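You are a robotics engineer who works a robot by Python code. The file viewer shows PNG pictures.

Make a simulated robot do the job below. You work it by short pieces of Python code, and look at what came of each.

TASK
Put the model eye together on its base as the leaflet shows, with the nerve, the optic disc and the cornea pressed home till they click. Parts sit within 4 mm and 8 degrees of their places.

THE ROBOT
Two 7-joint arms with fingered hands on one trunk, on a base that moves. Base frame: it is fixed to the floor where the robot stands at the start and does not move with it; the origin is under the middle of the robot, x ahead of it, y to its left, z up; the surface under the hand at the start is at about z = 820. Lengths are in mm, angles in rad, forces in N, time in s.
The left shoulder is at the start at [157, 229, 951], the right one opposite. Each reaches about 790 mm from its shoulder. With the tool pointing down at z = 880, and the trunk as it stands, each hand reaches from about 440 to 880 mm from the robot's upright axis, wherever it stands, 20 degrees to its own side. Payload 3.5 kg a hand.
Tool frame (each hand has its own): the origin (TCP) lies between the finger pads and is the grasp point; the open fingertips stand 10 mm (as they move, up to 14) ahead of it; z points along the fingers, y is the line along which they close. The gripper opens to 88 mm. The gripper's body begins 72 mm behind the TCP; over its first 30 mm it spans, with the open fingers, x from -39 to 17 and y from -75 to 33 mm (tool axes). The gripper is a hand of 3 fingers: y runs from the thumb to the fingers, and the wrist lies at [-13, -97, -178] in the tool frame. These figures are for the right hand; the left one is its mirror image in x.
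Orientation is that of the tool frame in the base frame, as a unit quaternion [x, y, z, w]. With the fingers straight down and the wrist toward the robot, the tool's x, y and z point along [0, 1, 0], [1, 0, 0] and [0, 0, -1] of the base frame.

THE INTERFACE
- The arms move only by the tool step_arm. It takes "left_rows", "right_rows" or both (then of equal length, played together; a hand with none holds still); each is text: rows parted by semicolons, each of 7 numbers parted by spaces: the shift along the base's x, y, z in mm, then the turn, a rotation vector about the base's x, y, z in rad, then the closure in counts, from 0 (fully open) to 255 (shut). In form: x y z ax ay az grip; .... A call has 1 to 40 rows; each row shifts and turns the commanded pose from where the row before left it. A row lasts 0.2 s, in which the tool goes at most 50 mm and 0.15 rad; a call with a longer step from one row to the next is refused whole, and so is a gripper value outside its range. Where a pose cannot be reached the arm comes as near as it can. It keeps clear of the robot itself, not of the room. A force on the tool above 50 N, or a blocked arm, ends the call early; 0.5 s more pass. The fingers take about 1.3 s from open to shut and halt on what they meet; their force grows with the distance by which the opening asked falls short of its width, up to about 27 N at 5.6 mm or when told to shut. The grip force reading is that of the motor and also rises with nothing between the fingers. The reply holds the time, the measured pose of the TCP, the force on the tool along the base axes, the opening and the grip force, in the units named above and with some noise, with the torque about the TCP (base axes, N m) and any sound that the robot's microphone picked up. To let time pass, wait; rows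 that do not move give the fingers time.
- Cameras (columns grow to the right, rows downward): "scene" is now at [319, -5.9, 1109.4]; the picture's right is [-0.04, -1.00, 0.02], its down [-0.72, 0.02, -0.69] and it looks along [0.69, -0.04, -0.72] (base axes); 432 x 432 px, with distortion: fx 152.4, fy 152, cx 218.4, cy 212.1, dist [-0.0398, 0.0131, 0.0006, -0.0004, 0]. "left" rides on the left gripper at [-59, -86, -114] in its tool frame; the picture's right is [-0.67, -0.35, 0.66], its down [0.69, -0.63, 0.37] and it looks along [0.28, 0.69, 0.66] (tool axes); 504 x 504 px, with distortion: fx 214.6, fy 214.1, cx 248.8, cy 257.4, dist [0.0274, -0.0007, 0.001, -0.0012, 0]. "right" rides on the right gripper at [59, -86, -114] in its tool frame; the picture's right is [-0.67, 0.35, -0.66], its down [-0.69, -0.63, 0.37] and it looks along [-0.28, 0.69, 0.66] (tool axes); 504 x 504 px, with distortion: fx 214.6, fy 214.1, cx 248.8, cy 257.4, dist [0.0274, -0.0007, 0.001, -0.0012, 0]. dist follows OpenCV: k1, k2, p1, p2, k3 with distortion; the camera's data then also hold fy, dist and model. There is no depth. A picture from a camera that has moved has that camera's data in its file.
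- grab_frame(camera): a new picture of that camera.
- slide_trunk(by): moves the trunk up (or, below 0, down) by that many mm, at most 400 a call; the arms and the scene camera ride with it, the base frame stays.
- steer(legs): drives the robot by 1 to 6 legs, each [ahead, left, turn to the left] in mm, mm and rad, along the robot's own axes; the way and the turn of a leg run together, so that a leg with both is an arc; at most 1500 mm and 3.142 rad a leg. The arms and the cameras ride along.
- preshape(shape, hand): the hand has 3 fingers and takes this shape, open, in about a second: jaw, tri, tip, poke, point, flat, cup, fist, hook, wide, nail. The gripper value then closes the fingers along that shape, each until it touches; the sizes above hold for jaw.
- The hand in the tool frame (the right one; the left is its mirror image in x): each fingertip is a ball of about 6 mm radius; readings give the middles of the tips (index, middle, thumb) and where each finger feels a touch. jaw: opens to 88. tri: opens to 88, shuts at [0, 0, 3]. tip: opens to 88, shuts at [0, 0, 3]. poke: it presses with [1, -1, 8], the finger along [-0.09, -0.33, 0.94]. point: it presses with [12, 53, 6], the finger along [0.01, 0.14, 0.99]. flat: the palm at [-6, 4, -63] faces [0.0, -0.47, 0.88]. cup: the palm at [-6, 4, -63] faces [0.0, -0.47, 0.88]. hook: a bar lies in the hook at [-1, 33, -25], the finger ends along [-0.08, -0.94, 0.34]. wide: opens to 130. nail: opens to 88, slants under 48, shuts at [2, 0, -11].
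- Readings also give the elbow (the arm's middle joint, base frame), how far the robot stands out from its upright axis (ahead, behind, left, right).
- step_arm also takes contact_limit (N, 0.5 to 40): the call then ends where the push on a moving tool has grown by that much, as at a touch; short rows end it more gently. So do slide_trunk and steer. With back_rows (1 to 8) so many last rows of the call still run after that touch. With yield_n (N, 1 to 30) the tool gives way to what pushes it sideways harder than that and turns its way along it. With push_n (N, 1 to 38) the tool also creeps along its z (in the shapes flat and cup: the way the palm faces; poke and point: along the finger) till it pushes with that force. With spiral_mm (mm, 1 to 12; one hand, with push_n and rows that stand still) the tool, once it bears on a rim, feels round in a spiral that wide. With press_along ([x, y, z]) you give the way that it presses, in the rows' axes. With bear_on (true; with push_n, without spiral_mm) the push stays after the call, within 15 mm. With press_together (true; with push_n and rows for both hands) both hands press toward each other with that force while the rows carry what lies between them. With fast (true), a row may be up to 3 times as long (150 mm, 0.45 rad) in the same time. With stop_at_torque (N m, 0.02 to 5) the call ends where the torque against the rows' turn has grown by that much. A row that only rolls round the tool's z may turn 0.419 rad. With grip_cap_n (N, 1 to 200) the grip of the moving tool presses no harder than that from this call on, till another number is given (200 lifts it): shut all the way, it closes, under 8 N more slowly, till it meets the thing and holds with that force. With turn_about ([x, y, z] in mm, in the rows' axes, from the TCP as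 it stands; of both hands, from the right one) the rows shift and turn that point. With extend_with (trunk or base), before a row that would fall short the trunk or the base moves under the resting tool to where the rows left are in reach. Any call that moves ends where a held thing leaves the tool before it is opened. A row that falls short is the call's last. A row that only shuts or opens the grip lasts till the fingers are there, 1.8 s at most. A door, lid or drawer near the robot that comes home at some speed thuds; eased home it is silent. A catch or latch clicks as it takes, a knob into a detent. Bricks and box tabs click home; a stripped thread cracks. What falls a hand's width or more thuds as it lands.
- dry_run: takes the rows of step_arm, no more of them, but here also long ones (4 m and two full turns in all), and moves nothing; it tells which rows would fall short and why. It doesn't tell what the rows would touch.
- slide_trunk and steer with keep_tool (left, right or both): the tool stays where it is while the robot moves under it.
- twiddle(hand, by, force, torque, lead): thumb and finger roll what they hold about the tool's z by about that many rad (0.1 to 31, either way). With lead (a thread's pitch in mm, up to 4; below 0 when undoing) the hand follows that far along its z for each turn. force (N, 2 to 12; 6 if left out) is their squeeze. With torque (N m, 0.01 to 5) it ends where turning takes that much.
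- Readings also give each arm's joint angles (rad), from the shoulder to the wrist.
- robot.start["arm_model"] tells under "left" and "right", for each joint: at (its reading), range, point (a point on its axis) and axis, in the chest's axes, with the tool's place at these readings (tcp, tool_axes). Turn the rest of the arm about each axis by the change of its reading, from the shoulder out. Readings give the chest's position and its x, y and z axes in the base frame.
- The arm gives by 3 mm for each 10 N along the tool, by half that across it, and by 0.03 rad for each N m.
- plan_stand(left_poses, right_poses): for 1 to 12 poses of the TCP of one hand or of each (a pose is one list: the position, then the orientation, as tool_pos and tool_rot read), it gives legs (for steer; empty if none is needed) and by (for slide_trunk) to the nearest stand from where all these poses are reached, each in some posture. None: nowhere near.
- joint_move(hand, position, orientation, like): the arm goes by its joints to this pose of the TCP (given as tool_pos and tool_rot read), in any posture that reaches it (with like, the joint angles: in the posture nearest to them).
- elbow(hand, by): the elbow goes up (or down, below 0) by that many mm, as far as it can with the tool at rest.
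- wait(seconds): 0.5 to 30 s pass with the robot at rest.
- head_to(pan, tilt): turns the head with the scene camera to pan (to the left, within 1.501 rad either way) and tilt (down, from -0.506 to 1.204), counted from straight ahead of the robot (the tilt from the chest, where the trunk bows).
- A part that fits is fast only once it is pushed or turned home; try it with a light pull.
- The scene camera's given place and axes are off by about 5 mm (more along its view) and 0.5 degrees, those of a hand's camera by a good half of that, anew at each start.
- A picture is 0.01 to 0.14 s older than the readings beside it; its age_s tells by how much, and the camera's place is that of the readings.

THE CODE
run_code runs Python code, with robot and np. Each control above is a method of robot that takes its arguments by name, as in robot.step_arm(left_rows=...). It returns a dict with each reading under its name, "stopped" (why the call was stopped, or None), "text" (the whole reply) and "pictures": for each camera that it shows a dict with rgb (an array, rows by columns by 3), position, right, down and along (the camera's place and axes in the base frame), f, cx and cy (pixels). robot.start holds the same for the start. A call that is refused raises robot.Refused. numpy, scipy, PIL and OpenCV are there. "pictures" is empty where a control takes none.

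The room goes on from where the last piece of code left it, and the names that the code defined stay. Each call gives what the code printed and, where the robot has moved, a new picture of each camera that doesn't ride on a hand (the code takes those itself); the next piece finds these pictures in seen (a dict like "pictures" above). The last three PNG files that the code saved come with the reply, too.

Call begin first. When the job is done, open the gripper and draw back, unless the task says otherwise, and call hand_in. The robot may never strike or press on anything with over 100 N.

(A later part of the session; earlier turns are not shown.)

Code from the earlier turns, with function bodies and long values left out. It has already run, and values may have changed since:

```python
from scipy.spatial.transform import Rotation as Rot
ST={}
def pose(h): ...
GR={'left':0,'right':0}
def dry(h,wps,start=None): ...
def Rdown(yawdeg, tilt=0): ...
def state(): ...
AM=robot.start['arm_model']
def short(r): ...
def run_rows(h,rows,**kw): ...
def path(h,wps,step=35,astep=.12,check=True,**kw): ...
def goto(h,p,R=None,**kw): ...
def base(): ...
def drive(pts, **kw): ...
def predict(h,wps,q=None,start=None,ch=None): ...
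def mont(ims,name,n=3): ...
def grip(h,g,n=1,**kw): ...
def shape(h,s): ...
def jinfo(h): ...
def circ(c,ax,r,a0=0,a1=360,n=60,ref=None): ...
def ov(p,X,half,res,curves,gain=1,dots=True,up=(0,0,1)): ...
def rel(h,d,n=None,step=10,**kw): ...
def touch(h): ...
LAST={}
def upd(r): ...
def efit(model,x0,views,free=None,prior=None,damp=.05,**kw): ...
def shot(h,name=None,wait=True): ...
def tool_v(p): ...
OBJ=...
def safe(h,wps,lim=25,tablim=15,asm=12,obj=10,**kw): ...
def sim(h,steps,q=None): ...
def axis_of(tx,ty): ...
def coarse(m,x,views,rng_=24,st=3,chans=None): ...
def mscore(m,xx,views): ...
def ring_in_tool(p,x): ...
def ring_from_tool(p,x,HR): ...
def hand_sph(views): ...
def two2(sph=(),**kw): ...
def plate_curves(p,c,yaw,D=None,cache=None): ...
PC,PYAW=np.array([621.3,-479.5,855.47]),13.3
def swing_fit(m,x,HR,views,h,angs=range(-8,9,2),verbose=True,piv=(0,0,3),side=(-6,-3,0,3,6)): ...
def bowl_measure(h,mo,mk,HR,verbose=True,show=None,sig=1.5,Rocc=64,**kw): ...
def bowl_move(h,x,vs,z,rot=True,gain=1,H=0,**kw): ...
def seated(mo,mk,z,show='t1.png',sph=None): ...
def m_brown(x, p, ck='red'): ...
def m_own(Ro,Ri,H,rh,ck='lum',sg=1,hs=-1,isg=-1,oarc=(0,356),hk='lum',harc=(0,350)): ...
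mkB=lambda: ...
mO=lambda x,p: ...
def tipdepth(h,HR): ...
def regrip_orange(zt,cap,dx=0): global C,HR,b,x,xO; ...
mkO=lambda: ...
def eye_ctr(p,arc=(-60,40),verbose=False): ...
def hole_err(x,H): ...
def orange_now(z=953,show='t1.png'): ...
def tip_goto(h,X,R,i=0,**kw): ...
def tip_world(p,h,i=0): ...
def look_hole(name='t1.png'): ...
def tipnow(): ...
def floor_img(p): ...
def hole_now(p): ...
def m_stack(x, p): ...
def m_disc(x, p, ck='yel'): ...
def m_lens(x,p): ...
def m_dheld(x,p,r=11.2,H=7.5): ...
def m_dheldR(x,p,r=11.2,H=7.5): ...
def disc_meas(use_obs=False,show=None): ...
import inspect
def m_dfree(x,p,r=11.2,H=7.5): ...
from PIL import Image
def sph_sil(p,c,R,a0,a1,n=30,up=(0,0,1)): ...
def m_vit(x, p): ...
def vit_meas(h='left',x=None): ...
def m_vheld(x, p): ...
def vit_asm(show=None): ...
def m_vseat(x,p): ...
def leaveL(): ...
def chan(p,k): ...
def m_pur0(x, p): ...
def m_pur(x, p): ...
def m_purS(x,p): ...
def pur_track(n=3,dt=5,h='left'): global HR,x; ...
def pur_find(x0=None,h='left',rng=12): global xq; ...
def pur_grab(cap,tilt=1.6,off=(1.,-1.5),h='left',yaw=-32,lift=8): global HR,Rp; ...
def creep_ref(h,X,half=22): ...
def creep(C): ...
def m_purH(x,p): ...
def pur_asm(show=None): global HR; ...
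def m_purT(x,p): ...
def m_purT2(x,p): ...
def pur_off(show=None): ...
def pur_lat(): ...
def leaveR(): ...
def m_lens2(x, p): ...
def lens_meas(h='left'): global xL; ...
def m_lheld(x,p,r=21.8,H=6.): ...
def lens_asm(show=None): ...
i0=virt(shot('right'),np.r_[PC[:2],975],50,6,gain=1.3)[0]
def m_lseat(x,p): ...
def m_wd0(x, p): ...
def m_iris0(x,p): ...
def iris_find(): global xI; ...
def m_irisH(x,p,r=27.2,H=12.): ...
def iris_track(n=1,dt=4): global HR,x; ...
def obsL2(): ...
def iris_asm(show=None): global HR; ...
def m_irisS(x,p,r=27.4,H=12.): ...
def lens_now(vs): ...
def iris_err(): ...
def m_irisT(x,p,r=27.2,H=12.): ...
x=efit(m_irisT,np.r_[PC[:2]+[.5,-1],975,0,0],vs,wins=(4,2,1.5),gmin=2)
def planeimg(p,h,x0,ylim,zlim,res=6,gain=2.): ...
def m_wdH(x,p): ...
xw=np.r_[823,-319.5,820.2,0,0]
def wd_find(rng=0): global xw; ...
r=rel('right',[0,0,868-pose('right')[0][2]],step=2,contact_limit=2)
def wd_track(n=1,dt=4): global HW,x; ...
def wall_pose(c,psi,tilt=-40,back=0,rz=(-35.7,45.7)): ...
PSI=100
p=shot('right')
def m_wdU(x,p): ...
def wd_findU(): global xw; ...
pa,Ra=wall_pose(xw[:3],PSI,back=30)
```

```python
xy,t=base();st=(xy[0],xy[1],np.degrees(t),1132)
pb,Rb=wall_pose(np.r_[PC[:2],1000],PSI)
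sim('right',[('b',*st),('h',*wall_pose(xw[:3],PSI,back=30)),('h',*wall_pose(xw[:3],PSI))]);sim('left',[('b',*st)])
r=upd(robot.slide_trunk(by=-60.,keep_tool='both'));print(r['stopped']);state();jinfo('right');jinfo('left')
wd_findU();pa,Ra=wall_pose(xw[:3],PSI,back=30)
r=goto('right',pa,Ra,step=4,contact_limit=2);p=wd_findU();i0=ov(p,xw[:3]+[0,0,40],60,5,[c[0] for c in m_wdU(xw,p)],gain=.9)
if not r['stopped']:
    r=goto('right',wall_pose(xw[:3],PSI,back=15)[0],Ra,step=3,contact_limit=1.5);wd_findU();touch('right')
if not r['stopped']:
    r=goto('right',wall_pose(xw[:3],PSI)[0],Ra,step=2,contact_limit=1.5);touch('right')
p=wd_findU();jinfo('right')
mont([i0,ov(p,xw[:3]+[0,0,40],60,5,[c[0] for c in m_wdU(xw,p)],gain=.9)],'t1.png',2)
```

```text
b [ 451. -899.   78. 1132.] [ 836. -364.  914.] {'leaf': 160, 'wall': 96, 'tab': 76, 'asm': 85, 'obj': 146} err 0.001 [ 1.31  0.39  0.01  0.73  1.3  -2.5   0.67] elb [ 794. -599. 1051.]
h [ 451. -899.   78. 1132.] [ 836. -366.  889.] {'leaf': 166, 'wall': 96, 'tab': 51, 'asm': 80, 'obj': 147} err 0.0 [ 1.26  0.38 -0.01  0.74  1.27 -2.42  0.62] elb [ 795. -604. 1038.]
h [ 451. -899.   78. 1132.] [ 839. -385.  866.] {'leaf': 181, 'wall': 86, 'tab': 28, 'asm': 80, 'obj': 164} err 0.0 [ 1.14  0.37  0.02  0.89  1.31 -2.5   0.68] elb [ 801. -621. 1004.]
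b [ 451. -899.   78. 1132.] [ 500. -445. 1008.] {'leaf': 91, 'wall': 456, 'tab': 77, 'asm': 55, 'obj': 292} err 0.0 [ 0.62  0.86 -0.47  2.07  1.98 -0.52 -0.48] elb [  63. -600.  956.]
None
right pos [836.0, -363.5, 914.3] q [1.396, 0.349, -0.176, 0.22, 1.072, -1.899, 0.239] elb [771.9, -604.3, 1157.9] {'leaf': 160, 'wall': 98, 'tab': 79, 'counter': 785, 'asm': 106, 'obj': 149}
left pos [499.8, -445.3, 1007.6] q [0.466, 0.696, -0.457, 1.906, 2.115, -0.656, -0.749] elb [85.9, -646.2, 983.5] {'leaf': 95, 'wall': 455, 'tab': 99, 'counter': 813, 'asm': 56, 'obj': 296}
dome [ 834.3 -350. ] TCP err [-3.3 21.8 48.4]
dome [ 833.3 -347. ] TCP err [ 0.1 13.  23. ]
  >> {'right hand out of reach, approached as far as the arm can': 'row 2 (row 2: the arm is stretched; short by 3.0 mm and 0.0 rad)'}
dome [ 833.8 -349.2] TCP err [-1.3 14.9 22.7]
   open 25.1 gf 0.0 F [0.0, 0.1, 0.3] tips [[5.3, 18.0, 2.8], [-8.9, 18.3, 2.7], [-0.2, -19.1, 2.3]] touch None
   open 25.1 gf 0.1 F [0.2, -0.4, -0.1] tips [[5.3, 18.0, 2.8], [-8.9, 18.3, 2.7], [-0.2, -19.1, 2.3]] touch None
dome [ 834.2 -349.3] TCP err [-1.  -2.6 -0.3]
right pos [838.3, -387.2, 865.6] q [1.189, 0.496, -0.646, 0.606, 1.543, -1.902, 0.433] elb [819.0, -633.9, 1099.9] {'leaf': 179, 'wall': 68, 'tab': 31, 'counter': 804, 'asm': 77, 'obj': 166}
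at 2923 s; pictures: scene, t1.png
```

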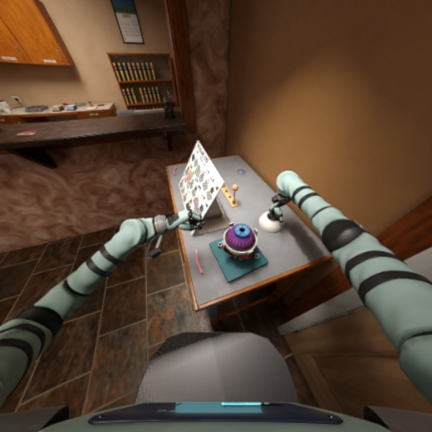

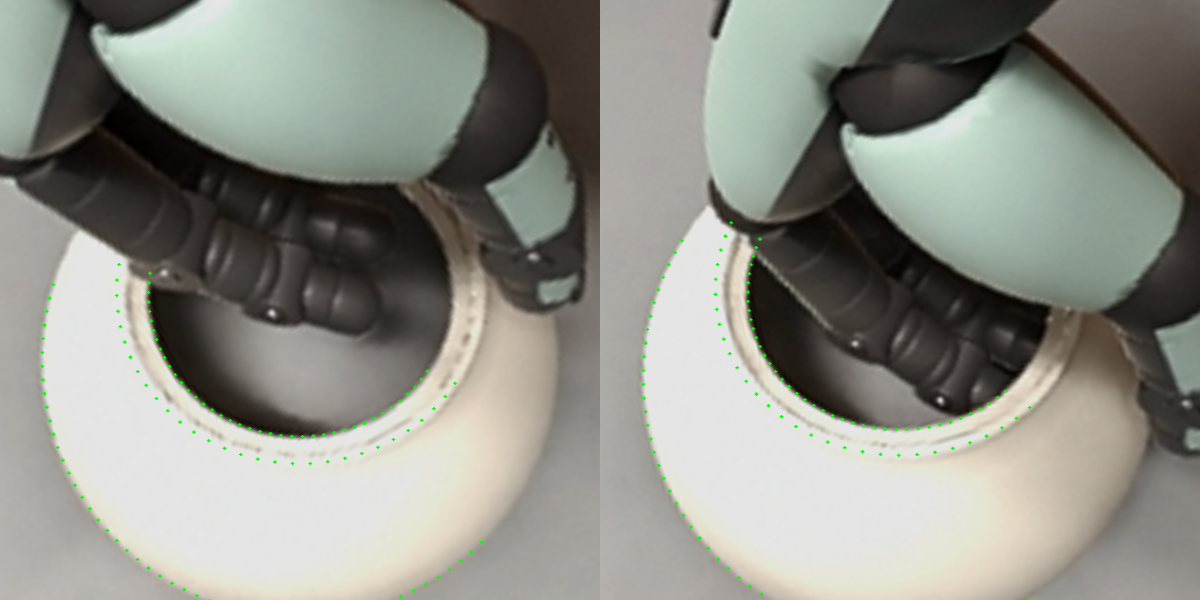

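```python
print(ST['chest position'])
rel('right',[.7,1.8,0],step=1,contact_limit=2)
grip('right',210,n=2);state();touch('right');grip('right',255,n=4,grip_cap_n=15);state();touch('right')
HW=ring_in_tool(shot('right'),xw)
def wd_trackU(n=1,dt=4,wide=False):
    global HW,x
    ims=[]
    for i in range(n):
        p=shot('right');x0=ring_from_tool(tool_v(p),np.zeros(5),HW);piv=tool_v(p)[0]
        def cand(a,b):
            pp,RR=tool_v(p);D=Rot.from_rotvec(RR.apply([np.radians(a),0,0]))*Rot.from_rotvec(RR.apply([0,np.radians(b),0]));ax=D.apply(axis_of(*x0[3:5]));c=piv+D.apply(x0[:3]-piv);return np.r_[c,np.degrees(np.arctan(ax[:2]/ax[2]))]
        C=[cand(a,b) for a in (np.arange(-24,25,3) if wide else (-6,-3,0,3,6)) for b in (-6,-3,0,3,6)];x0=max(C,key=lambda c:mscore(m_wdU,c,[p]))
        x=efit(m_wdU,x0,[p],wins=(5,3,2,1.5),gmin=1.5,verbose=False,prior=lambda x:np.r_[(x-x0)*[.1,.1,.1,.1,.1],np.tile((np.linalg.norm(x[:3]-tool_v(p)[0]-tool_v(p)[1].apply([0,-.5,3]))-57.9)*.4,6)]);HW=ring_in_tool(p,x);ax=axis_of(*x[3:5])
        tc=tool_v(p)[0]+tool_v(p)[1].apply([0,-.5,3])-x[:3];phi=np.degrees(np.arccos(tc@ax/np.linalg.norm(tc)));hd=np.array([np.cos(np.radians(PSI)),np.sin(np.radians(PSI))])
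        print('base',x[:3].round(1),'droop',round(x[3:5]@hd,1),'side',round(x[3:5]@[-hd[1],hd[0]],1),'phi',phi.round(1),end=' ');touch('right');ims.append(ov(p,x[:3]+[0,0,35],70,4.3,[c[0] for c in m_wdU(x,p)],gain=.9))
        if i<n-1: upd(robot.wait(seconds=dt))
    mont(ims,'t1.png',len(ims))
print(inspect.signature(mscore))
wd_trackU(1,wide=True);rel('right',[0,0,14],step=2.5);wd_trackU(2,wide=True)
```

```text
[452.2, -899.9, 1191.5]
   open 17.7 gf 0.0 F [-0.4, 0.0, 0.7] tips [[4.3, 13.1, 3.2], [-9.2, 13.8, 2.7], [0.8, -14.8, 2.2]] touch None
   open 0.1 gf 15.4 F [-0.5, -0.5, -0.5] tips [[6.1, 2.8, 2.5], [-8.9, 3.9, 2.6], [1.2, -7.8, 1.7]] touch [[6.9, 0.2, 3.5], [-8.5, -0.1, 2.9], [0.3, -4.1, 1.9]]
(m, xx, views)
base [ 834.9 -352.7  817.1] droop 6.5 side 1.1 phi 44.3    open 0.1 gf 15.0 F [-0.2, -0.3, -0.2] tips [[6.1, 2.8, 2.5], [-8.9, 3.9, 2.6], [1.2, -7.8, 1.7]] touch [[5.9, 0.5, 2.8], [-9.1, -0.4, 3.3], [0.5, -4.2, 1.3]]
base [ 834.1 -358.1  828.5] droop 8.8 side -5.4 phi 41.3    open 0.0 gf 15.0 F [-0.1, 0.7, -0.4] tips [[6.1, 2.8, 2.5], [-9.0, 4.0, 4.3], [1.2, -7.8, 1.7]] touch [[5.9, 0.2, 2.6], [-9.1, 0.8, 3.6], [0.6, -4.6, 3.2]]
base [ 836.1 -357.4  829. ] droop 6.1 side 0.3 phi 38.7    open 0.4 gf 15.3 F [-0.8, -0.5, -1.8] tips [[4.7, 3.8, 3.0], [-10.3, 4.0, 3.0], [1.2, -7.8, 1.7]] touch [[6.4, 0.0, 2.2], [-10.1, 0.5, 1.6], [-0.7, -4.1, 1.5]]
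at 2936 s; pictures: scene, t1.png
```

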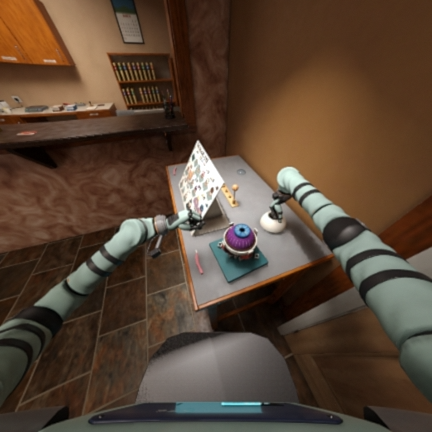

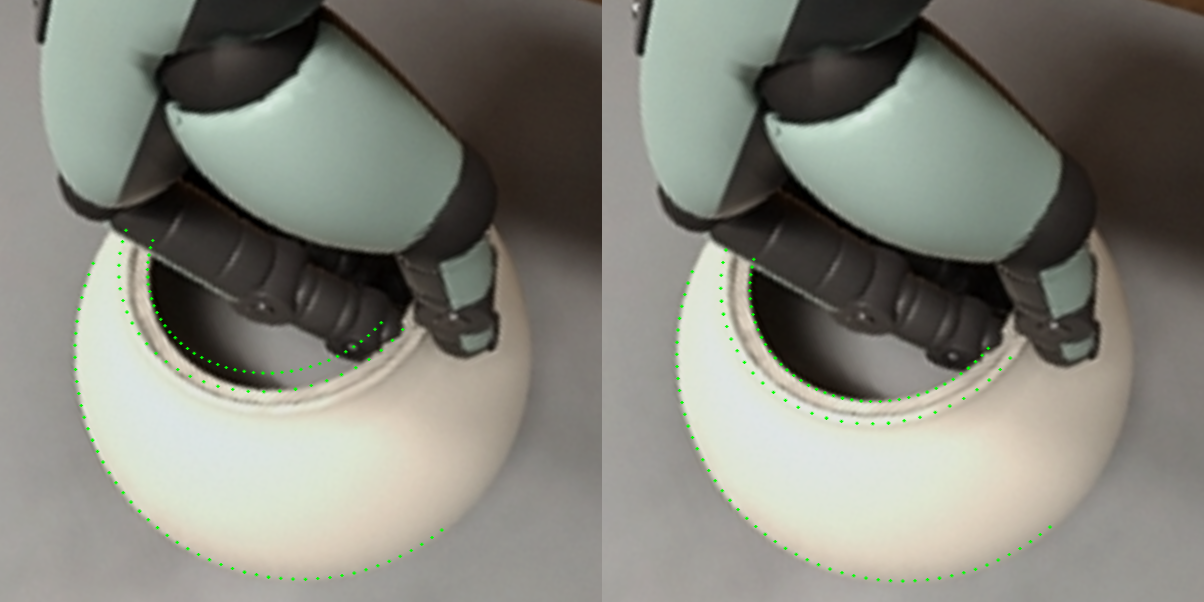

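```python
rel('right',[0,-15,12],step=4);p0=pose('right')[0];wd_trackU(1,wide=True)
for k in range(4):
    path('right',[(p0+[-25,-25,2],Ra),(p0+[-25,-25,25],Ra),(p0+[5,-30,2],Ra),(p0,Ra)],step=20);upd(robot.wait(seconds=4));wd_trackU(1)
    if not LAST.get('right_touch'): break
jinfo('right')
```

```text
base [ 834.6 -373.5  840.8] droop 6.0 side -0.7 phi 37.9    open 0.1 gf 15.7 F [0.1, -0.5, -1.2] tips [[4.7, 3.8, 3.0], [-10.3, 4.0, 3.0], [0.4, -8.3, 1.6]] touch [[6.1, 0.3, 2.1], [-11.2, 1.0, 1.8], [0.1, -3.9, 3.2]]
base [ 835.3 -374.   837.8] droop 6.4 side -1.3 phi 38.1    open 0.4 gf 14.3 F [0.7, 1.1, -1.1] tips [[4.7, 3.8, 3.0], [-9.2, 3.9, 2.6], [0.1, -7.4, 1.9]] touch [[6.0, 0.8, 1.6], [-10.6, 1.1, 1.6], [-0.2, -3.8, 2.2]]
base [ 834.7 -372.9  844.7] droop 6.9 side -0.6 phi 39.1    open 0.4 gf 15.3 F [0.3, -1.1, -1.9] tips [[4.7, 3.8, 3.0], [-9.2, 3.9, 2.6], [0.1, -7.4, 1.9]] touch [[5.8, 0.7, 1.4], [-10.0, 1.6, 1.9], [-0.6, -4.0, 2.4]]
base [ 833.9 -374.3  838.7] droop 8.0 side -0.7 phi 38.1    open 0.4 gf 14.8 F [0.1, -0.1, -0.5] tips [[4.7, 3.8, 3.0], [-9.2, 3.9, 2.6], [0.1, -7.4, 1.9]] touch [[6.4, 0.4, 1.4], [-9.9, 0.7, 1.7], [0.0, -4.2, 2.4]]
base [ 836.7 -374.3  840.3] droop 8.0 side -1.4 phi 37.0    open 0.4 gf 15.2 F [0.5, 0.0, -0.8] tips [[6.5, 2.5, 3.3], [-9.2, 3.9, 2.6], [0.9, -7.1, 1.6]] touch [[6.0, 1.1, 1.5], [-10.0, 0.3, 1.1], [0.5, -3.6, 2.4]]
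right pos [838.7, -399.9, 892.8] q [1.136, 0.569, -0.597, 0.815, 1.634, -2.07, 0.593] elb [837.9, -648.1, 1094.9] {'leaf': 176, 'wall': 43, 'tab': 57, 'counter': 816, 'asm': 82, 'obj': 177}
at 2964 s; pictures: scene, t1.png
```

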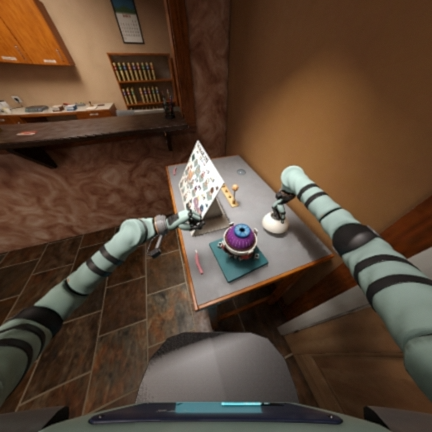

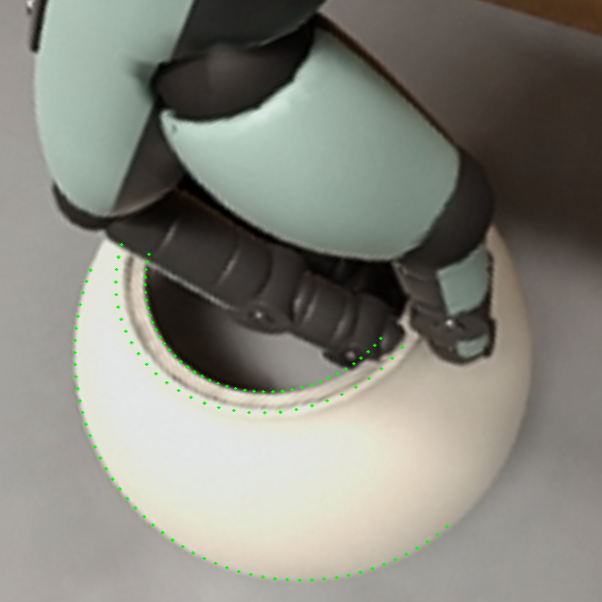

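```python
z0=pose('right')[0][2]
stepsW=[('b',425,-905,74),('h',[820,-450,z0],Ra),('b',400,-905,70),('h',[818,-505,z0],Ra)]
pb,Rb=wall_pose(np.r_[PC[:2],1012],PSI);pc_,_=wall_pose(np.r_[PC[:2],955],PSI)
q=sim('right',stepsW+[('h',[818,-505,pb[2]],Ra),('h',pb,Ra),('h',pc_,Ra)]);q=sim('left',[('b',425,-905,74),('b',400,-905,70)])
```

```text
b [ 425. -905.   74. 1192.] [ 839. -400.  893.] {'leaf': 177, 'wall': 56, 'tab': 55, 'asm': 82, 'obj': 174} err 0.012 [ 1.4   0.36 -0.66  0.19  1.49 -1.79  0.15] elb [ 757. -631. 1146.]
h [ 425. -905.   74. 1192.] [ 820. -450.  893.] {'leaf': 176, 'wall': 101, 'tab': 45, 'asm': 73, 'obj': 180} err 0.129 [ 1.44  0.3  -0.64  0.04  1.48 -1.81  0.11] elb [ 738. -624. 1153.]
b [ 400. -905.   70. 1192.] [ 820. -450.  893.] {'leaf': 176, 'wall': 105, 'tab': 46, 'asm': 63, 'obj': 185} err 0.118 [ 1.45  0.27 -0.62  0.04  1.44 -1.77  0.05] elb [ 723. -643. 1157.]
h [ 400. -905.   70. 1192.] [ 818. -505.  893.] {'leaf': 188, 'wall': 97, 'tab': 39, 'asm': 66, 'obj': 206} err 0.204 [ 1.42  0.3  -0.59  0.04  1.45 -1.85  0.06] elb [ 733. -647. 1150.]
h [ 400. -905.   70. 1192.] [ 818. -505. 1058.] {'leaf': 191, 'wall': 89, 'tab': 82, 'asm': 98, 'obj': 215} err 0.242 [ 1.71  0.39 -0.43  0.04  1.56 -2.32  0.32] elb [ 736. -646. 1248.]
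h [ 400. -905.   70. 1192.] [ 629. -513. 1058.] {'leaf': 10, 'wall': 137, 'tab': 217, 'asm': 28, 'obj': 188} err 0.36 [ 1.82  0.02 -0.33  0.04  1.59 -2.44  0.78] elb [ 622. -630. 1249.]
h [ 400. -905.   70. 1192.] [ 629. -513. 1001.] {'leaf': 8, 'wall': 243, 'tab': 149, 'asm': 5, 'obj': 171} err 0.363 [ 1.71 -0.02 -0.39  0.04  1.48 -2.25  0.65] elb [ 621. -627. 1213.]
b [ 425. -905.   74. 1192.] [ 501. -445. 1007.] {'leaf': 91, 'wall': 455, 'tab': 99, 'asm': 54, 'obj': 291} err 0.0 [ 0.46  0.72 -0.46  1.92  2.03 -0.57 -0.71] elb [  73. -622.  979.]
b [ 400. -905.   70. 1192.] [ 501. -445. 1007.] {'leaf': 91, 'wall': 455, 'tab': 101, 'asm': 54, 'obj': 291} err 0.001 [ 0.44  0.75 -0.47  1.96  1.93 -0.47 -0.65] elb [  58. -601.  983.]
at 2964 s; pictures: none, as the robot has not moved
```

```python
stepsW=[('e',-20),('h',[815,-435,z0],Ra),('b',432,-902,75),('h',[815,-480,z0],Ra),('b',412,-902,72),('h',[815,-505,z0],Ra)]
q=sim('right',stepsW+[('h',[815,-505,pb[2]],Ra),('h',pb,Ra),('h',pc_,Ra)])
```

```text
e [ 451. -899.   78. 1192.] [ 839. -400.  893.] {'leaf': 173, 'wall': 64, 'tab': 56, 'asm': 81, 'obj': 173} err 0 [ 1.09  0.46 -0.31  0.81  1.42 -2.21  0.59] elb [ 818. -646. 1074.]
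h [ 451. -899.   78. 1192.] [ 815. -435.  893.] {'leaf': 171, 'wall': 52, 'tab': 55, 'asm': 53, 'obj': 190} err 0.001 [ 0.93  0.48 -0.27  1.13  1.58 -2.44  0.85] elb [ 830. -675. 1036.]
b [ 432. -902.   75. 1192.] [ 815. -435.  893.] {'leaf': 171, 'wall': 56, 'tab': 55, 'asm': 54, 'obj': 190} err 0.001 [ 1.03  0.43 -0.29  0.96  1.47 -2.32  0.69] elb [ 807. -678. 1054.]
h [ 432. -902.   75. 1192.] [ 815. -480.  893.] {'leaf': 191, 'wall': 54, 'tab': 55, 'asm': 49, 'obj': 231} err 0.001 [ 0.86  0.48 -0.25  1.27  1.67 -2.56  0.94] elb [ 826. -716. 1019.]
b [ 412. -902.   72. 1192.] [ 815. -480.  893.] {'leaf': 191, 'wall': 57, 'tab': 55, 'asm': 49, 'obj': 231} err 0.001 [ 0.93  0.43 -0.24  1.15  1.56 -2.48  0.79] elb [ 803. -719. 1030.]
h [ 412. -902.   72. 1192.] [ 815. -505.  893.] {'leaf': 204, 'wall': 58, 'tab': 55, 'asm': 52, 'obj': 253} err 0.0 [ 0.84  0.47 -0.24  1.3   1.68 -2.6   0.92] elb [ 814. -740. 1015.]
h [ 412. -902.   72. 1192.] [ 815. -505. 1058.] {'leaf': 209, 'wall': 4, 'tab': 96, 'asm': 81, 'obj': 255} err 0.0 [ 1.22  0.83 -0.6   1.38  2.47 -2.77  1.36] elb [ 878. -724. 1150.]
h [ 412. -902.   72. 1192.] [ 629. -513. 1058.] {'leaf': 101, 'wall': 11, 'tab': 220, 'asm': 24, 'obj': 267} err 0.0 [ 1.38  0.62 -0.84  1.59  2.48 -2.57  1.73] elb [ 819. -670. 1163.]
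h [ 412. -902.   72. 1192.] [ 629. -513. 1001.] {'leaf': 100, 'wall': 65, 'tab': 163, 'asm': -12, 'obj': 262} err 0.0 [ 1.22  0.55 -0.79  1.6   2.3  -2.57  1.69] elb [ 812. -679. 1110.]
at 2964 s; pictures: none, as the robot has not moved
```

```python
upd(robot.elbow(hand='right',by=-15));goto('right',[812,-420,z0],Ra,step=8)
r=rel('right',[0,0,882-pose('right')[0][2]],step=1.5,contact_limit=1.2);wd_trackU(1);print(pose('right')[0]);xb=x.copy();ptcp=pose('right')[0]
hd=np.array([np.cos(np.radians(PSI)),np.sin(np.radians(PSI)),0])
def wd_release():
    G=[246,238,230,222,214,206,200];rows=[[*(hd*.5)[:2],1.0,0,0,0,g] for g in G];GR['right']=200
    r=run_rows('right',rows+[[0,0,0,0,0,0,200]]);print(r['stopped'],r.get('heard'));state();touch('right')
wd_release();xw=np.r_[xb[:2],820.2,0,0];p=shot('right');xw=coarse(m_wdU,xw,[p],rng_=9,st=1.5);p=wd_findU()
print('shift of base centre: along',((xw[:2]-xb[:2])@hd[:2]).round(1),'side',((xw[:2]-xb[:2])@[-hd[1],hd[0]]).round(1),'dome - TCP before',((xw[:2]-ptcp[:2])@hd[:2]).round(1),((xw[:2]-ptcp[:2])@[-hd[1],hd[0]]).round(1))
Image.fromarray(ov(p,xw[:3]+[0,0,35],70,4.3,[c[0] for c in m_wdU(xw,p)],gain=.9)).save('t2.png')
```

```text
base [ 801.9 -393.2  829.1] droop 6.0 side -6.8 phi 38.2    open 0.3 gf 15.1 F [0.0, -0.1, -1.3] tips [[7.2, 1.3, 3.2], [-9.8, 3.8, 3.3], [-1.1, -7.8, 2.4]] touch [[6.9, -0.4, 0.6], [-11.3, 1.7, 2.0], [-1.8, -4.5, 1.4]]
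[ 809.9 -420.9  880.5]
None None
   open 19.2 gf 0.1 F [0.7, -0.1, 0.2] tips [[4.9, 15.5, 3.0], [-8.3, 14.5, 2.6], [-0.3, -16.0, 2.7]] touch None
dome [ 807.6 -398.6] TCP err [-2.8 15.6 22.8]
shift of base centre: along -6.3 side -4.6 dome - TCP before 22.3 -1.6
at 2973 s; pictures: scene, t1.png, t2.png
```

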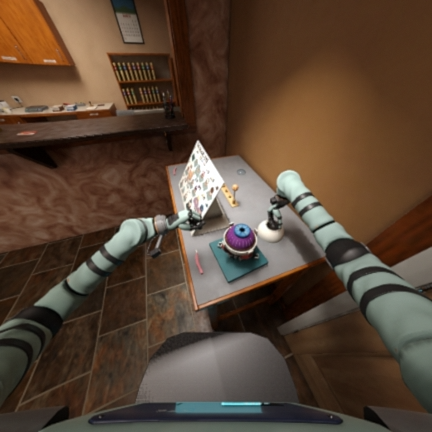

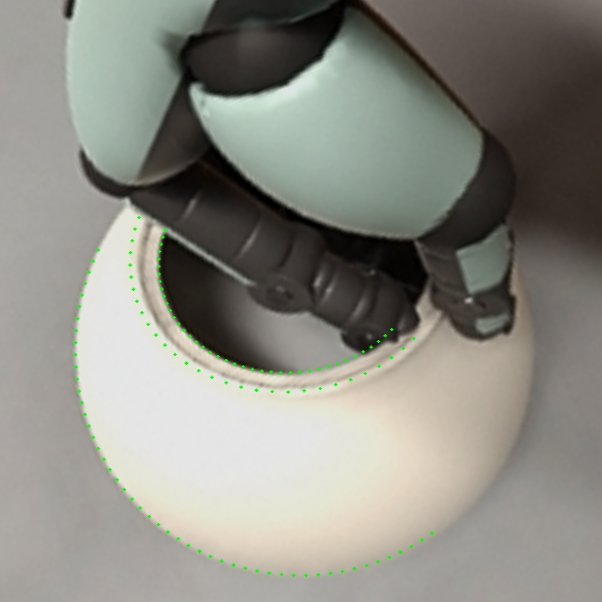

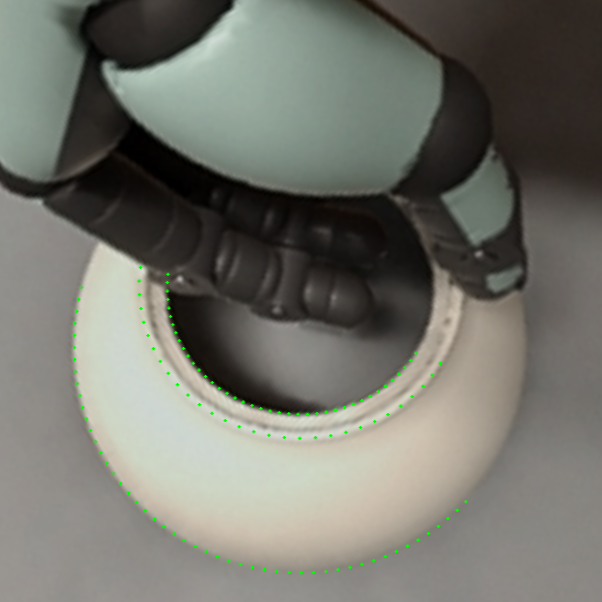

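```python
RZ=(-37.5,44.2);OBJ['dome']=(xw[0],xw[1],60,872);rel('right',[0,0,25],step=5,contact_limit=2);jinfo('right')
pa,Ra=wall_pose(xw[:3],PSI,rz=RZ);print(pa)
pb=np.r_[PC[:2]-hd[:2]*28,1062];pc_=np.r_[PC[:2]-hd[:2]*28,1002]
for st in [(451,-899,78),(435,-900,75),(425,-895,73)]:
    print(st);q=sim('right',[('b',*st),('h',pa,Ra),('h',pa+[-15,10,80],Ra),('h',[770,-430,1062],Ra),('h',pb,Ra),('h',pc_,Ra)])
```

```text
right pos [810.2, -418.5, 912.8] q [1.03, 0.515, -0.389, 1.066, 1.658, -2.391, 0.874] elb [836.3, -664.1, 1063.7] {'leaf': 154, 'wall': 47, 'tab': 77, 'counter': 823, 'asm': 66, 'obj': 177}
[ 812.891 -435.783  864.4  ]
(451, -899, 78)
b [ 451. -899.   78. 1191.] [ 810. -418.  913.] {'leaf': 153, 'wall': 49, 'tab': 74, 'asm': 67, 'obj': 174} err 0.001 [ 1.04  0.51 -0.39  1.04  1.64 -2.37  0.84] elb [ 832. -659. 1065.]
h [ 451. -899.   78. 1191.] [ 813. -436.  864.] {'leaf': 164, 'wall': 47, 'tab': 26, 'asm': 39, 'obj': 182} err 0.0 [ 0.93  0.5  -0.39  1.08  1.53 -2.25  0.76] elb [ 835. -680. 1036.]
h [ 451. -899.   78. 1191.] [ 798. -426.  944.] {'leaf': 145, 'wall': 42, 'tab': 66, 'asm': 55, 'obj': 178} err 0.0 [ 1.05  0.54 -0.4   1.15  1.82 -2.54  1.04] elb [ 839. -660. 1071.]
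h [ 451. -899.   78. 1191.] [ 770. -430. 1062.] {'leaf': 142, 'wall': 22, 'tab': 145, 'asm': 90, 'obj': 184} err 0.0 [ 1.32  0.71 -0.65  1.23  2.38 -2.72  1.42] elb [ 861. -643. 1160.]
h [ 451. -899.   78. 1191.] [ 628. -505. 1062.] {'leaf': 91, 'wall': 18, 'tab': 224, 'asm': 28, 'obj': 217} err 0.0 [ 1.39  0.69 -0.87  1.68  2.5  -2.51  1.84] elb [ 848. -633. 1171.]
h [ 451. -899.   78. 1191.] [ 628. -505. 1002.] {'leaf': 93, 'wall': 38, 'tab': 164, 'asm': -12, 'obj': 254} err 0.0 [ 1.22  0.62 -0.82  1.69  2.32 -2.51  1.79] elb [ 842. -642. 1117.]
(435, -900, 75)
b [ 435. -900.   75. 1191.] [ 810. -418.  913.] {'leaf': 153, 'wall': 53, 'tab': 74, 'asm': 67, 'obj': 174} err 0.001 [ 1.12  0.45 -0.4   0.89  1.55 -2.29  0.7 ] elb [ 809. -662. 1079.]
h [ 435. -900.   75. 1191.] [ 813. -436.  864.] {'leaf': 164, 'wall': 66, 'tab': 26, 'asm': 39, 'obj': 182} err 0.0 [ 1.01  0.45 -0.41  0.94  1.47 -2.17  0.63] elb [ 814. -681. 1050.]
h [ 435. -900.   75. 1191.] [ 798. -426.  944.] {'leaf': 145, 'wall': 66, 'tab': 66, 'asm': 55, 'obj': 178} err 0.0 [ 1.12  0.47 -0.39  1.02  1.71 -2.47  0.9 ] elb [ 816. -664. 1081.]
h [ 435. -900.   75. 1191.] [ 770. -430. 1062.] {'leaf': 142, 'wall': 47, 'tab': 145, 'asm': 90, 'obj': 184} err 0.0 [ 1.35  0.62 -0.6   1.11  2.31 -2.76  1.35] elb [ 835. -650. 1159.]
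h [ 435. -900.   75. 1191.] [ 628. -505. 1062.] {'leaf': 91, 'wall': 37, 'tab': 224, 'asm': 28, 'obj': 217} err 0.001 [ 1.4   0.64 -0.86  1.62  2.5  -2.55  1.79] elb [ 833. -648. 1168.]
h [ 435. -900.   75. 1191.] [ 628. -505. 1002.] {'leaf': 93, 'wall': 51, 'tab': 164, 'asm': -12, 'obj': 254} err 0.0 [ 1.23  0.57 -0.81  1.63  2.31 -2.55  1.74] elb [ 827. -657. 1113.]
(425, -895, 73)
b [ 425. -895.   73. 1191.] [ 810. -418.  913.] {'leaf': 153, 'wall': 54, 'tab': 74, 'asm': 67, 'obj': 174} err 0.0 [ 1.15  0.42 -0.41  0.83  1.52 -2.25  0.64] elb [ 798. -662. 1085.]
h [ 425. -895.   73. 1191.] [ 813. -436.  864.] {'leaf': 164, 'wall': 74, 'tab': 26, 'asm': 39, 'obj': 182} err 0.0 [ 1.04  0.43 -0.43  0.89  1.45 -2.14  0.58] elb [ 804. -681. 1056.]
h [ 425. -895.   73. 1191.] [ 798. -426.  944.] {'leaf': 145, 'wall': 76, 'tab': 66, 'asm': 55, 'obj': 178} err 0.0 [ 1.14  0.44 -0.39  0.97  1.67 -2.44  0.84] elb [ 805. -666. 1085.]
h [ 425. -895.   73. 1191.] [ 770. -430. 1062.] {'leaf': 142, 'wall': 59, 'tab': 145, 'asm': 90, 'obj': 184} err 0.0 [ 1.36  0.58 -0.58  1.07  2.28 -2.77  1.31] elb [ 823. -653. 1159.]
h [ 425. -895.   73. 1191.] [ 628. -505. 1062.] {'leaf': 91, 'wall': 45, 'tab': 224, 'asm': 28, 'obj': 217} err 0.0 [ 1.4   0.62 -0.85  1.6   2.5  -2.56  1.77] elb [ 827. -654. 1167.]
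h [ 425. -895.   73. 1191.] [ 628. -505. 1002.] {'leaf': 93, 'wall': 57, 'tab': 164, 'asm': -12, 'obj': 254} err 0.0 [ 1.23  0.55 -0.8   1.62  2.31 -2.56  1.72] elb [ 820. -663. 1112.]
at 2974 s; pictures: scene
```

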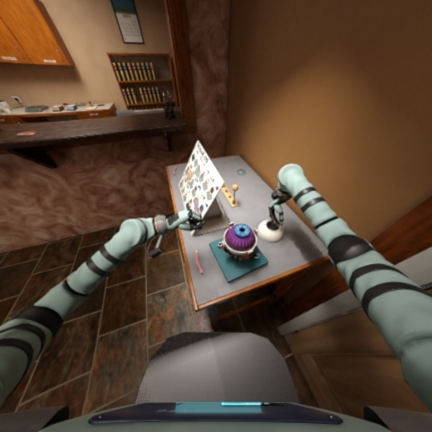

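```python
r=drive([('m',425,-895),('t',73)],keep_tool='both');state();jinfo('right');jinfo('left')
grip('right',185,n=2);wd_findU();pa,Ra=wall_pose(xw[:3],PSI,back=30,rz=RZ)
r=goto('right',pa+[0,0,6],Ra,step=4,contact_limit=2);r=goto('right',pa,Ra,step=3,contact_limit=2);wd_findU()
if not r['stopped']: r=goto('right',wall_pose(xw[:3],PSI,back=15,rz=RZ)[0],Ra,step=3,contact_limit=1.5);wd_findU();touch('right')
if not r['stopped']: r=goto('right',wall_pose(xw[:3],PSI,rz=RZ)[0],Ra,step=2,contact_limit=1.5);touch('right')
p=wd_findU();jinfo('right');pa=pose('right')[0]
WP=[(pa+[-15,10,80],Ra),([770,-430,1058],Ra),(np.r_[pb[:2],1058],Ra),(pc_,Ra)];print(predict('right',WP)[0],short(dry('right',[(np.array(a,float),b) for a,b in WP])))
mont([ov(p,xw[:3]+[0,0,40],60,5,[c[0] for c in m_wdU(xw,p)],gain=.9)],'t1.png',1)
```

```text
base [422.9, -897.7, 1.276] stopped None out [669.0, 262.0, 504.0, 364.0]
right pos [807.8, -416.9, 913.1] q [1.147, 0.424, -0.417, 0.857, 1.532, -2.258, 0.667] elb [802.6, -664.3, 1086.1] {'leaf': 151, 'wall': 81, 'tab': 78, 'counter': 820, 'asm': 66, 'obj': 173}
left pos [500.5, -444.8, 1007.8] q [0.408, 0.749, -0.445, 1.99, 1.991, -0.534, -0.684] elb [67.4, -618.0, 979.8] {'leaf': 94, 'wall': 457, 'tab': 101, 'counter': 811, 'asm': 58, 'obj': 295}
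dome [ 806.5 -399.6] TCP err [-3.3 16.9 47.7]
dome [ 806.7 -399.3] TCP err [-4.1 16.6 22.4]
dome [ 805.8 -399.6] TCP err [ 0.1  8.1 10.2]
   open 23.8 gf 0.1 F [0.0, 0.1, -1.0] tips [[5.9, 18.5, 3.0], [-9.2, 17.4, 3.0], [-0.6, -19.3, 2.8]] touch None
   open 23.8 gf 0.0 F [0.1, 0.0, -0.5] tips [[5.9, 18.5, 3.0], [-9.2, 17.4, 3.0], [-0.6, -19.3, 2.8]] touch None
dome [ 807.2 -399.5] TCP err [-3.7 -2.2 -3.3]
right pos [808.5, -437.1, 862.6] q [1.03, 0.429, -0.438, 0.923, 1.457, -2.154, 0.616] elb [809.4, -684.4, 1052.6] {'leaf': 161, 'wall': 73, 'tab': 27, 'counter': 837, 'asm': 34, 'obj': 191}
{'leaf': 90, 'wall': 46, 'tab': 64, 'counter': 824, 'asm': -12, 'obj': 177, 'err': 0.0} {}
at 2986 s; pictures: scene, t1.png
```

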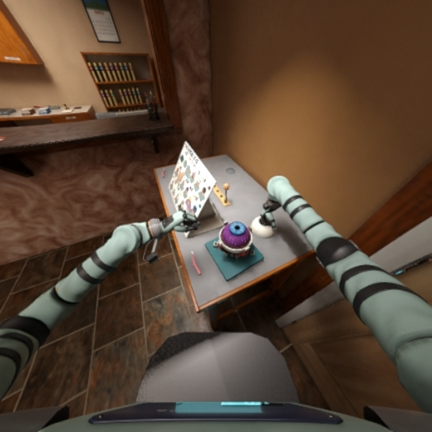

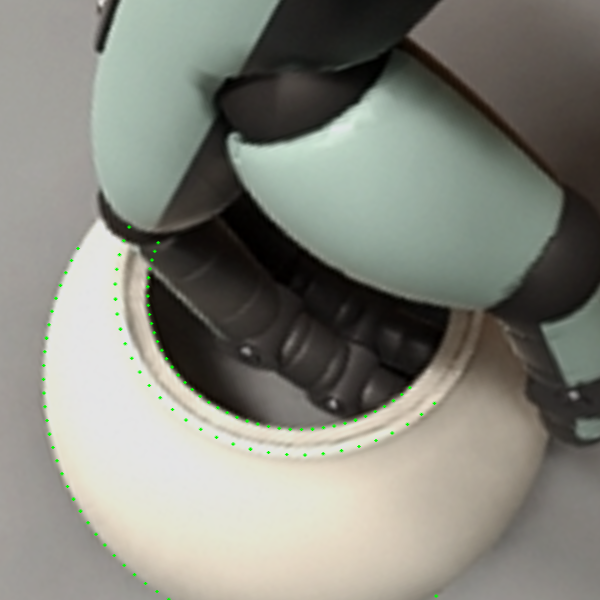

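```python
for i in range(3):
    e=pose('right')[0]-wall_pose(xw[:3],PSI,rz=RZ)[0]
    if np.abs(e).max()<1.3: break
    rel('right',-e*.65,step=1.2,contact_limit=2);wd_findU()
grip('right',210,n=2);state();touch('right');grip('right',255,n=4,grip_cap_n=15);state();touch('right')
HW=ring_in_tool(shot('right'),xw);rel('right',[0,0,22],step=2.5);wd_trackU(2,3,wide=True)
```

```text
dome [ 805.7 -399.1] TCP err [ 2.9 -1.1 -1.1]
dome [ 807.  -398.2] TCP err [-0.5 -2.5 -2.7]
   open 14.2 gf 0.0 F [0.3, 0.3, -0.5] tips [[4.8, 13.4, 2.7], [-8.7, 13.1, 4.1], [0.1, -15.2, 3.5]] touch None
   open 0.2 gf 14.4 F [-0.3, 0.6, 0.2] tips [[5.6, 4.3, 2.9], [-9.2, 4.8, 4.0], [-0.2, -5.8, 2.2]] touch [[6.6, 1.7, 2.7], [-10.2, 1.7, 2.5], [0.0, -3.3, 3.5]]
base [ 804.3 -405.8  834.6] droop 8.4 side -3.9 phi 42.9    open 0.2 gf 15.1 F [0.0, -0.7, -1.0] tips [[6.3, 3.8, 2.5], [-9.8, 6.1, 3.9], [-1.8, -5.5, 2.4]] touch [[6.9, 0.7, 1.3], [-11.3, 1.5, 2.9], [-0.6, -3.0, 3.4]]
base [ 811.3 -403.8  835.3] droop 7.2 side 2.1 phi 42.7    open 0.2 gf 14.8 F [0.5, 0.1, -0.1] tips [[4.8, 4.9, 3.5], [-9.9, 4.6, 2.8], [0.0, -6.1, 1.5]] touch [[4.8, 1.3, 1.8], [-10.8, 0.6, 2.5], [-1.1, -2.4, 3.1]]
at 3000 s; pictures: scene, t1.png
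```

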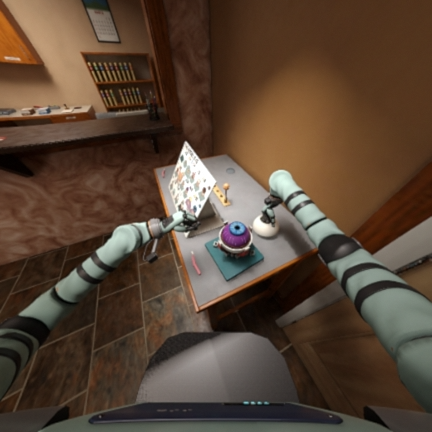

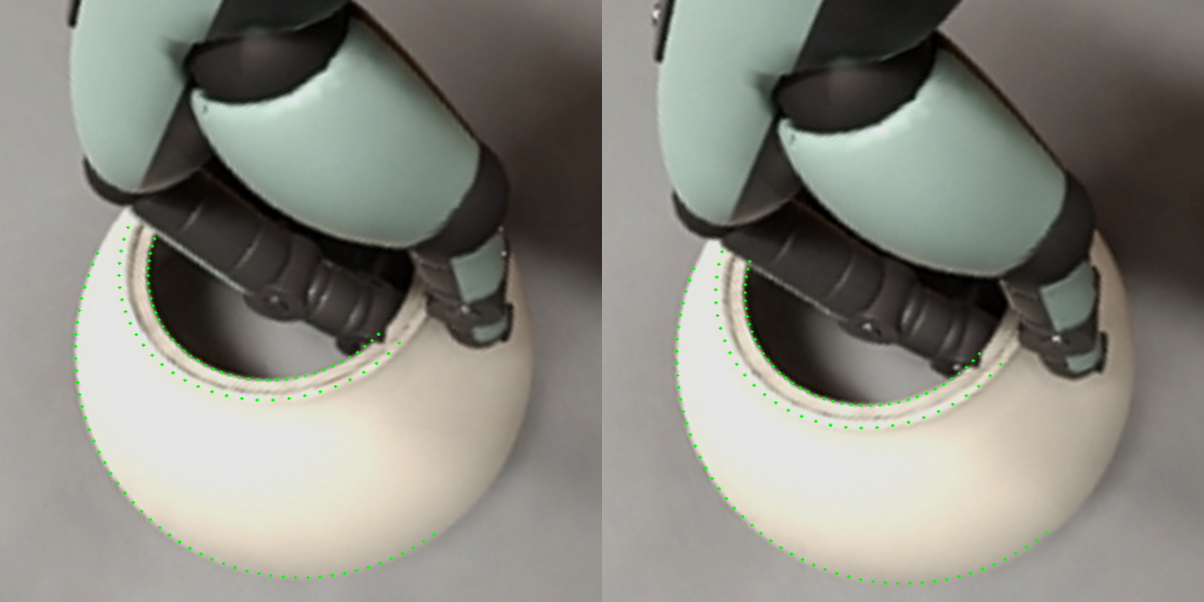

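```python
def wd_quick():
    global HW
    p=shot('right',wait=False);x0=ring_from_tool(tool_v(p),np.zeros(5),HW);pp,RR=tool_v(p)
    def cand(a,b):
        D=Rot.from_rotvec(RR.apply([np.radians(a),0,0]))*Rot.from_rotvec(np.radians(b)*hd);ax=D.apply(axis_of(*x0[3:5]));c=pp+D.apply(x0[:3]-pp);return np.r_[c,np.degrees(np.arctan(ax[:2]/ax[2]))]
    return p,cand
PS=[]
for i in range(10):
    PS.append(shot('right',wait=(i%2==0)))
for p in PS:
    x0=ring_from_tool(tool_v(p),np.zeros(5),HW);pp,RR=tool_v(p)
    def cand(a,b):
        D=Rot.from_rotvec(RR.apply([np.radians(a),0,0]))*Rot.from_rotvec(np.radians(b)*hd);ax=D.apply(axis_of(*x0[3:5]));c=pp+D.apply(x0[:3]-pp);return np.r_[c,np.degrees(np.arctan(ax[:2]/ax[2]))]
    x1=max([cand(a,b) for a in (-3,0,3) for b in range(-9,10,2)],key=lambda c:mscore(m_wdU,c,[p]));x1=efit(m_wdU,x1,[p],wins=(3,2,1.5),gmin=1.5,verbose=False,prior=lambda x:(x-x1)*[.1,.1,.6,.1,.1])
    print(p['st'].get('t',p['st'].get('time')),x1[:3].round(1),'droop',round(x1[3:5]@hd[:2],1),'side',round(x1[3:5]@[-hd[1],hd[0]],1),p['st']['right_fingertips'])
```

```text
3000.3 [ 812.7 -404.1  834.6] droop 8.0 side 2.0 [[4.9, 5.2, 3.7], [-10.4, 4.9, 3.4], [0.0, -6.1, 1.5]]
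3000.3 [ 812.7 -404.1  834.6] droop 8.0 side 1.9 [[4.9, 5.2, 3.7], [-10.4, 4.9, 3.4], [0.0, -6.1, 1.5]]
3000.8 [ 812.9 -404.1  834.8] droop 8.0 side 2.1 [[4.9, 5.2, 3.7], [-10.4, 4.9, 3.4], [0.0, -6.1, 1.5]]
3000.8 [ 812.9 -404.2  834.8] droop 8.0 side 2.1 [[4.9, 5.2, 3.7], [-10.4, 4.9, 3.4], [0.0, -6.1, 1.5]]
3001.4 [ 819.2 -402.   832.9] droop 8.9 side 11.4 [[3.1, 5.3, 3.1], [-7.3, 5.2, 2.9], [0.6, -5.0, 2.2]]
3001.4 [ 819.2 -402.4  834.1] droop 9.5 side 11.6 [[3.1, 5.3, 3.1], [-7.3, 5.2, 2.9], [0.6, -5.0, 2.2]]
3001.9 [ 808.6 -402.6  827.9] droop 5.8 side -1.0 [[5.9, 3.7, 2.9], [-9.8, 4.7, 3.9], [0.6, -5.0, 2.2]]
3001.9 [ 808.6 -403.9  832.3] droop 7.5 side 0.4 [[5.9, 3.7, 2.9], [-9.8, 4.7, 3.9], [0.6, -5.0, 2.2]]
3002.4 [ 808.2 -399.9  837.1] droop 3.0 side -2.4 [[0.6, 5.1, 3.3], [-7.1, 2.7, 2.8], [0.6, -5.0, 2.2]]
3002.4 [ 806.7 -399.9  837.2] droop 2.6 side -4.2 [[0.6, 5.1, 3.3], [-7.1, 2.7, 2.8], [0.6, -5.0, 2.2]]
at 3002 s; pictures: scene
```

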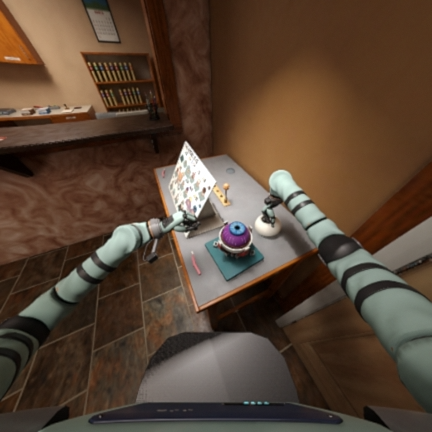

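```python
def wd_series(n=8):
    PS=[shot('right') for i in range(n)]
    for p in PS:
        x0=ring_from_tool(tool_v(p),np.zeros(5),HW);pp,RR=tool_v(p)
        def cand(a,b):
            D=Rot.from_rotvec(RR.apply([np.radians(a),0,0]))*Rot.from_rotvec(np.radians(b)*hd);ax=D.apply(axis_of(*x0[3:5]));c=pp+D.apply(x0[:3]-pp);return np.r_[c,np.degrees(np.arctan(ax[:2]/ax[2]))]
        x1=max([cand(a,b) for a in (-9,-6,-3,0,3,6,9) for b in range(-15,16,3)],key=lambda c:mscore(m_wdU,c,[p]));x1=efit(m_wdU,x1,[p],wins=(3,2,1.5),gmin=1.5,verbose=False,prior=lambda x:(x-x1)*[.1,.1,.6,.1,.1])
        print(x1[:3].round(1),'droop',round(x1[3:5]@hd[:2],1),'side',round(x1[3:5]@[-hd[1],hd[0]],1),p['st']['right_fingertips'],p['st'].get('right_grip_force'))
    mont([ov(p,x1[:3]+[0,0,35],70,4.3,[c[0] for c in m_wdU(x1,p)],gain=.9)],'t1.png',1)
grip('right',255,n=3,grip_cap_n=200);touch('right');wd_series(12)
```

```text
open 0.2 gf 27.7 F [-0.3, -0.3, -1.2] tips [[4.5, 6.3, 4.6], [-10.4, 5.1, 2.5], [1.8, -4.4, 1.5]] touch [[4.8, 3.2, 2.3], [-12.7, 0.6, 2.2], [0.9, -2.0, 2.8]]
[ 817.7 -403.2  831.9] droop 9.2 side 7.7 [[5.2, 4.8, 3.3], [-9.5, 4.3, 2.6], [1.8, -4.4, 1.5]] None
[ 817.1 -403.8  834.1] droop 9.5 side 7.6 [[5.2, 4.8, 3.3], [-8.6, 4.5, 2.7], [1.8, -4.4, 1.5]] None
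[ 816.8 -403.4  832.3] droop 9.2 side 7.1 [[5.2, 4.8, 3.3], [-8.6, 4.5, 2.7], [1.4, -4.7, 2.5]] None
[ 816.3 -403.8  834.4] droop 9.2 side 7.1 [[5.2, 4.8, 3.3], [-8.6, 4.5, 2.7], [0.6, -4.8, 2.5]] None
[ 815.2 -402.6  828.7] droop 7.2 side 4.3 [[5.8, 4.4, 2.8], [-9.3, 5.0, 3.3], [0.6, -4.8, 2.5]] None
[ 812.  -404.4  833.5] droop 9.3 side 3.3 [[5.8, 4.4, 2.8], [-10.0, 4.6, 3.8], [0.0, -4.7, 1.7]] None
[ 811.9 -404.4  833.5] droop 9.3 side 3.2 [[5.8, 4.4, 2.8], [-10.0, 4.6, 3.8], [0.0, -4.7, 1.7]] None
[ 811.8 -404.5  833.5] droop 9.4 side 3.0 [[5.8, 4.4, 2.8], [-10.0, 4.6, 3.8], [0.0, -4.7, 1.7]] None
[ 811.7 -404.6  833.6] droop 9.4 side 2.9 [[5.8, 4.4, 2.8], [-10.0, 4.6, 3.8], [0.0, -4.7, 1.7]] None
[ 811.7 -404.6  833.5] droop 9.3 side 3.0 [[5.8, 4.4, 2.8], [-10.0, 4.6, 3.8], [0.0, -4.7, 1.7]] None
[ 811.7 -404.6  833.5] droop 9.4 side 3.0 [[5.8, 4.4, 2.8], [-10.0, 4.6, 3.8], [0.0, -4.7, 1.7]] None
[ 811.7 -404.5  833.5] droop 9.3 side 3.0 [[5.8, 4.4, 2.8], [-10.0, 4.6, 3.8], [0.0, -4.7, 1.7]] None
at 3009 s; pictures: scene, t1.png
```

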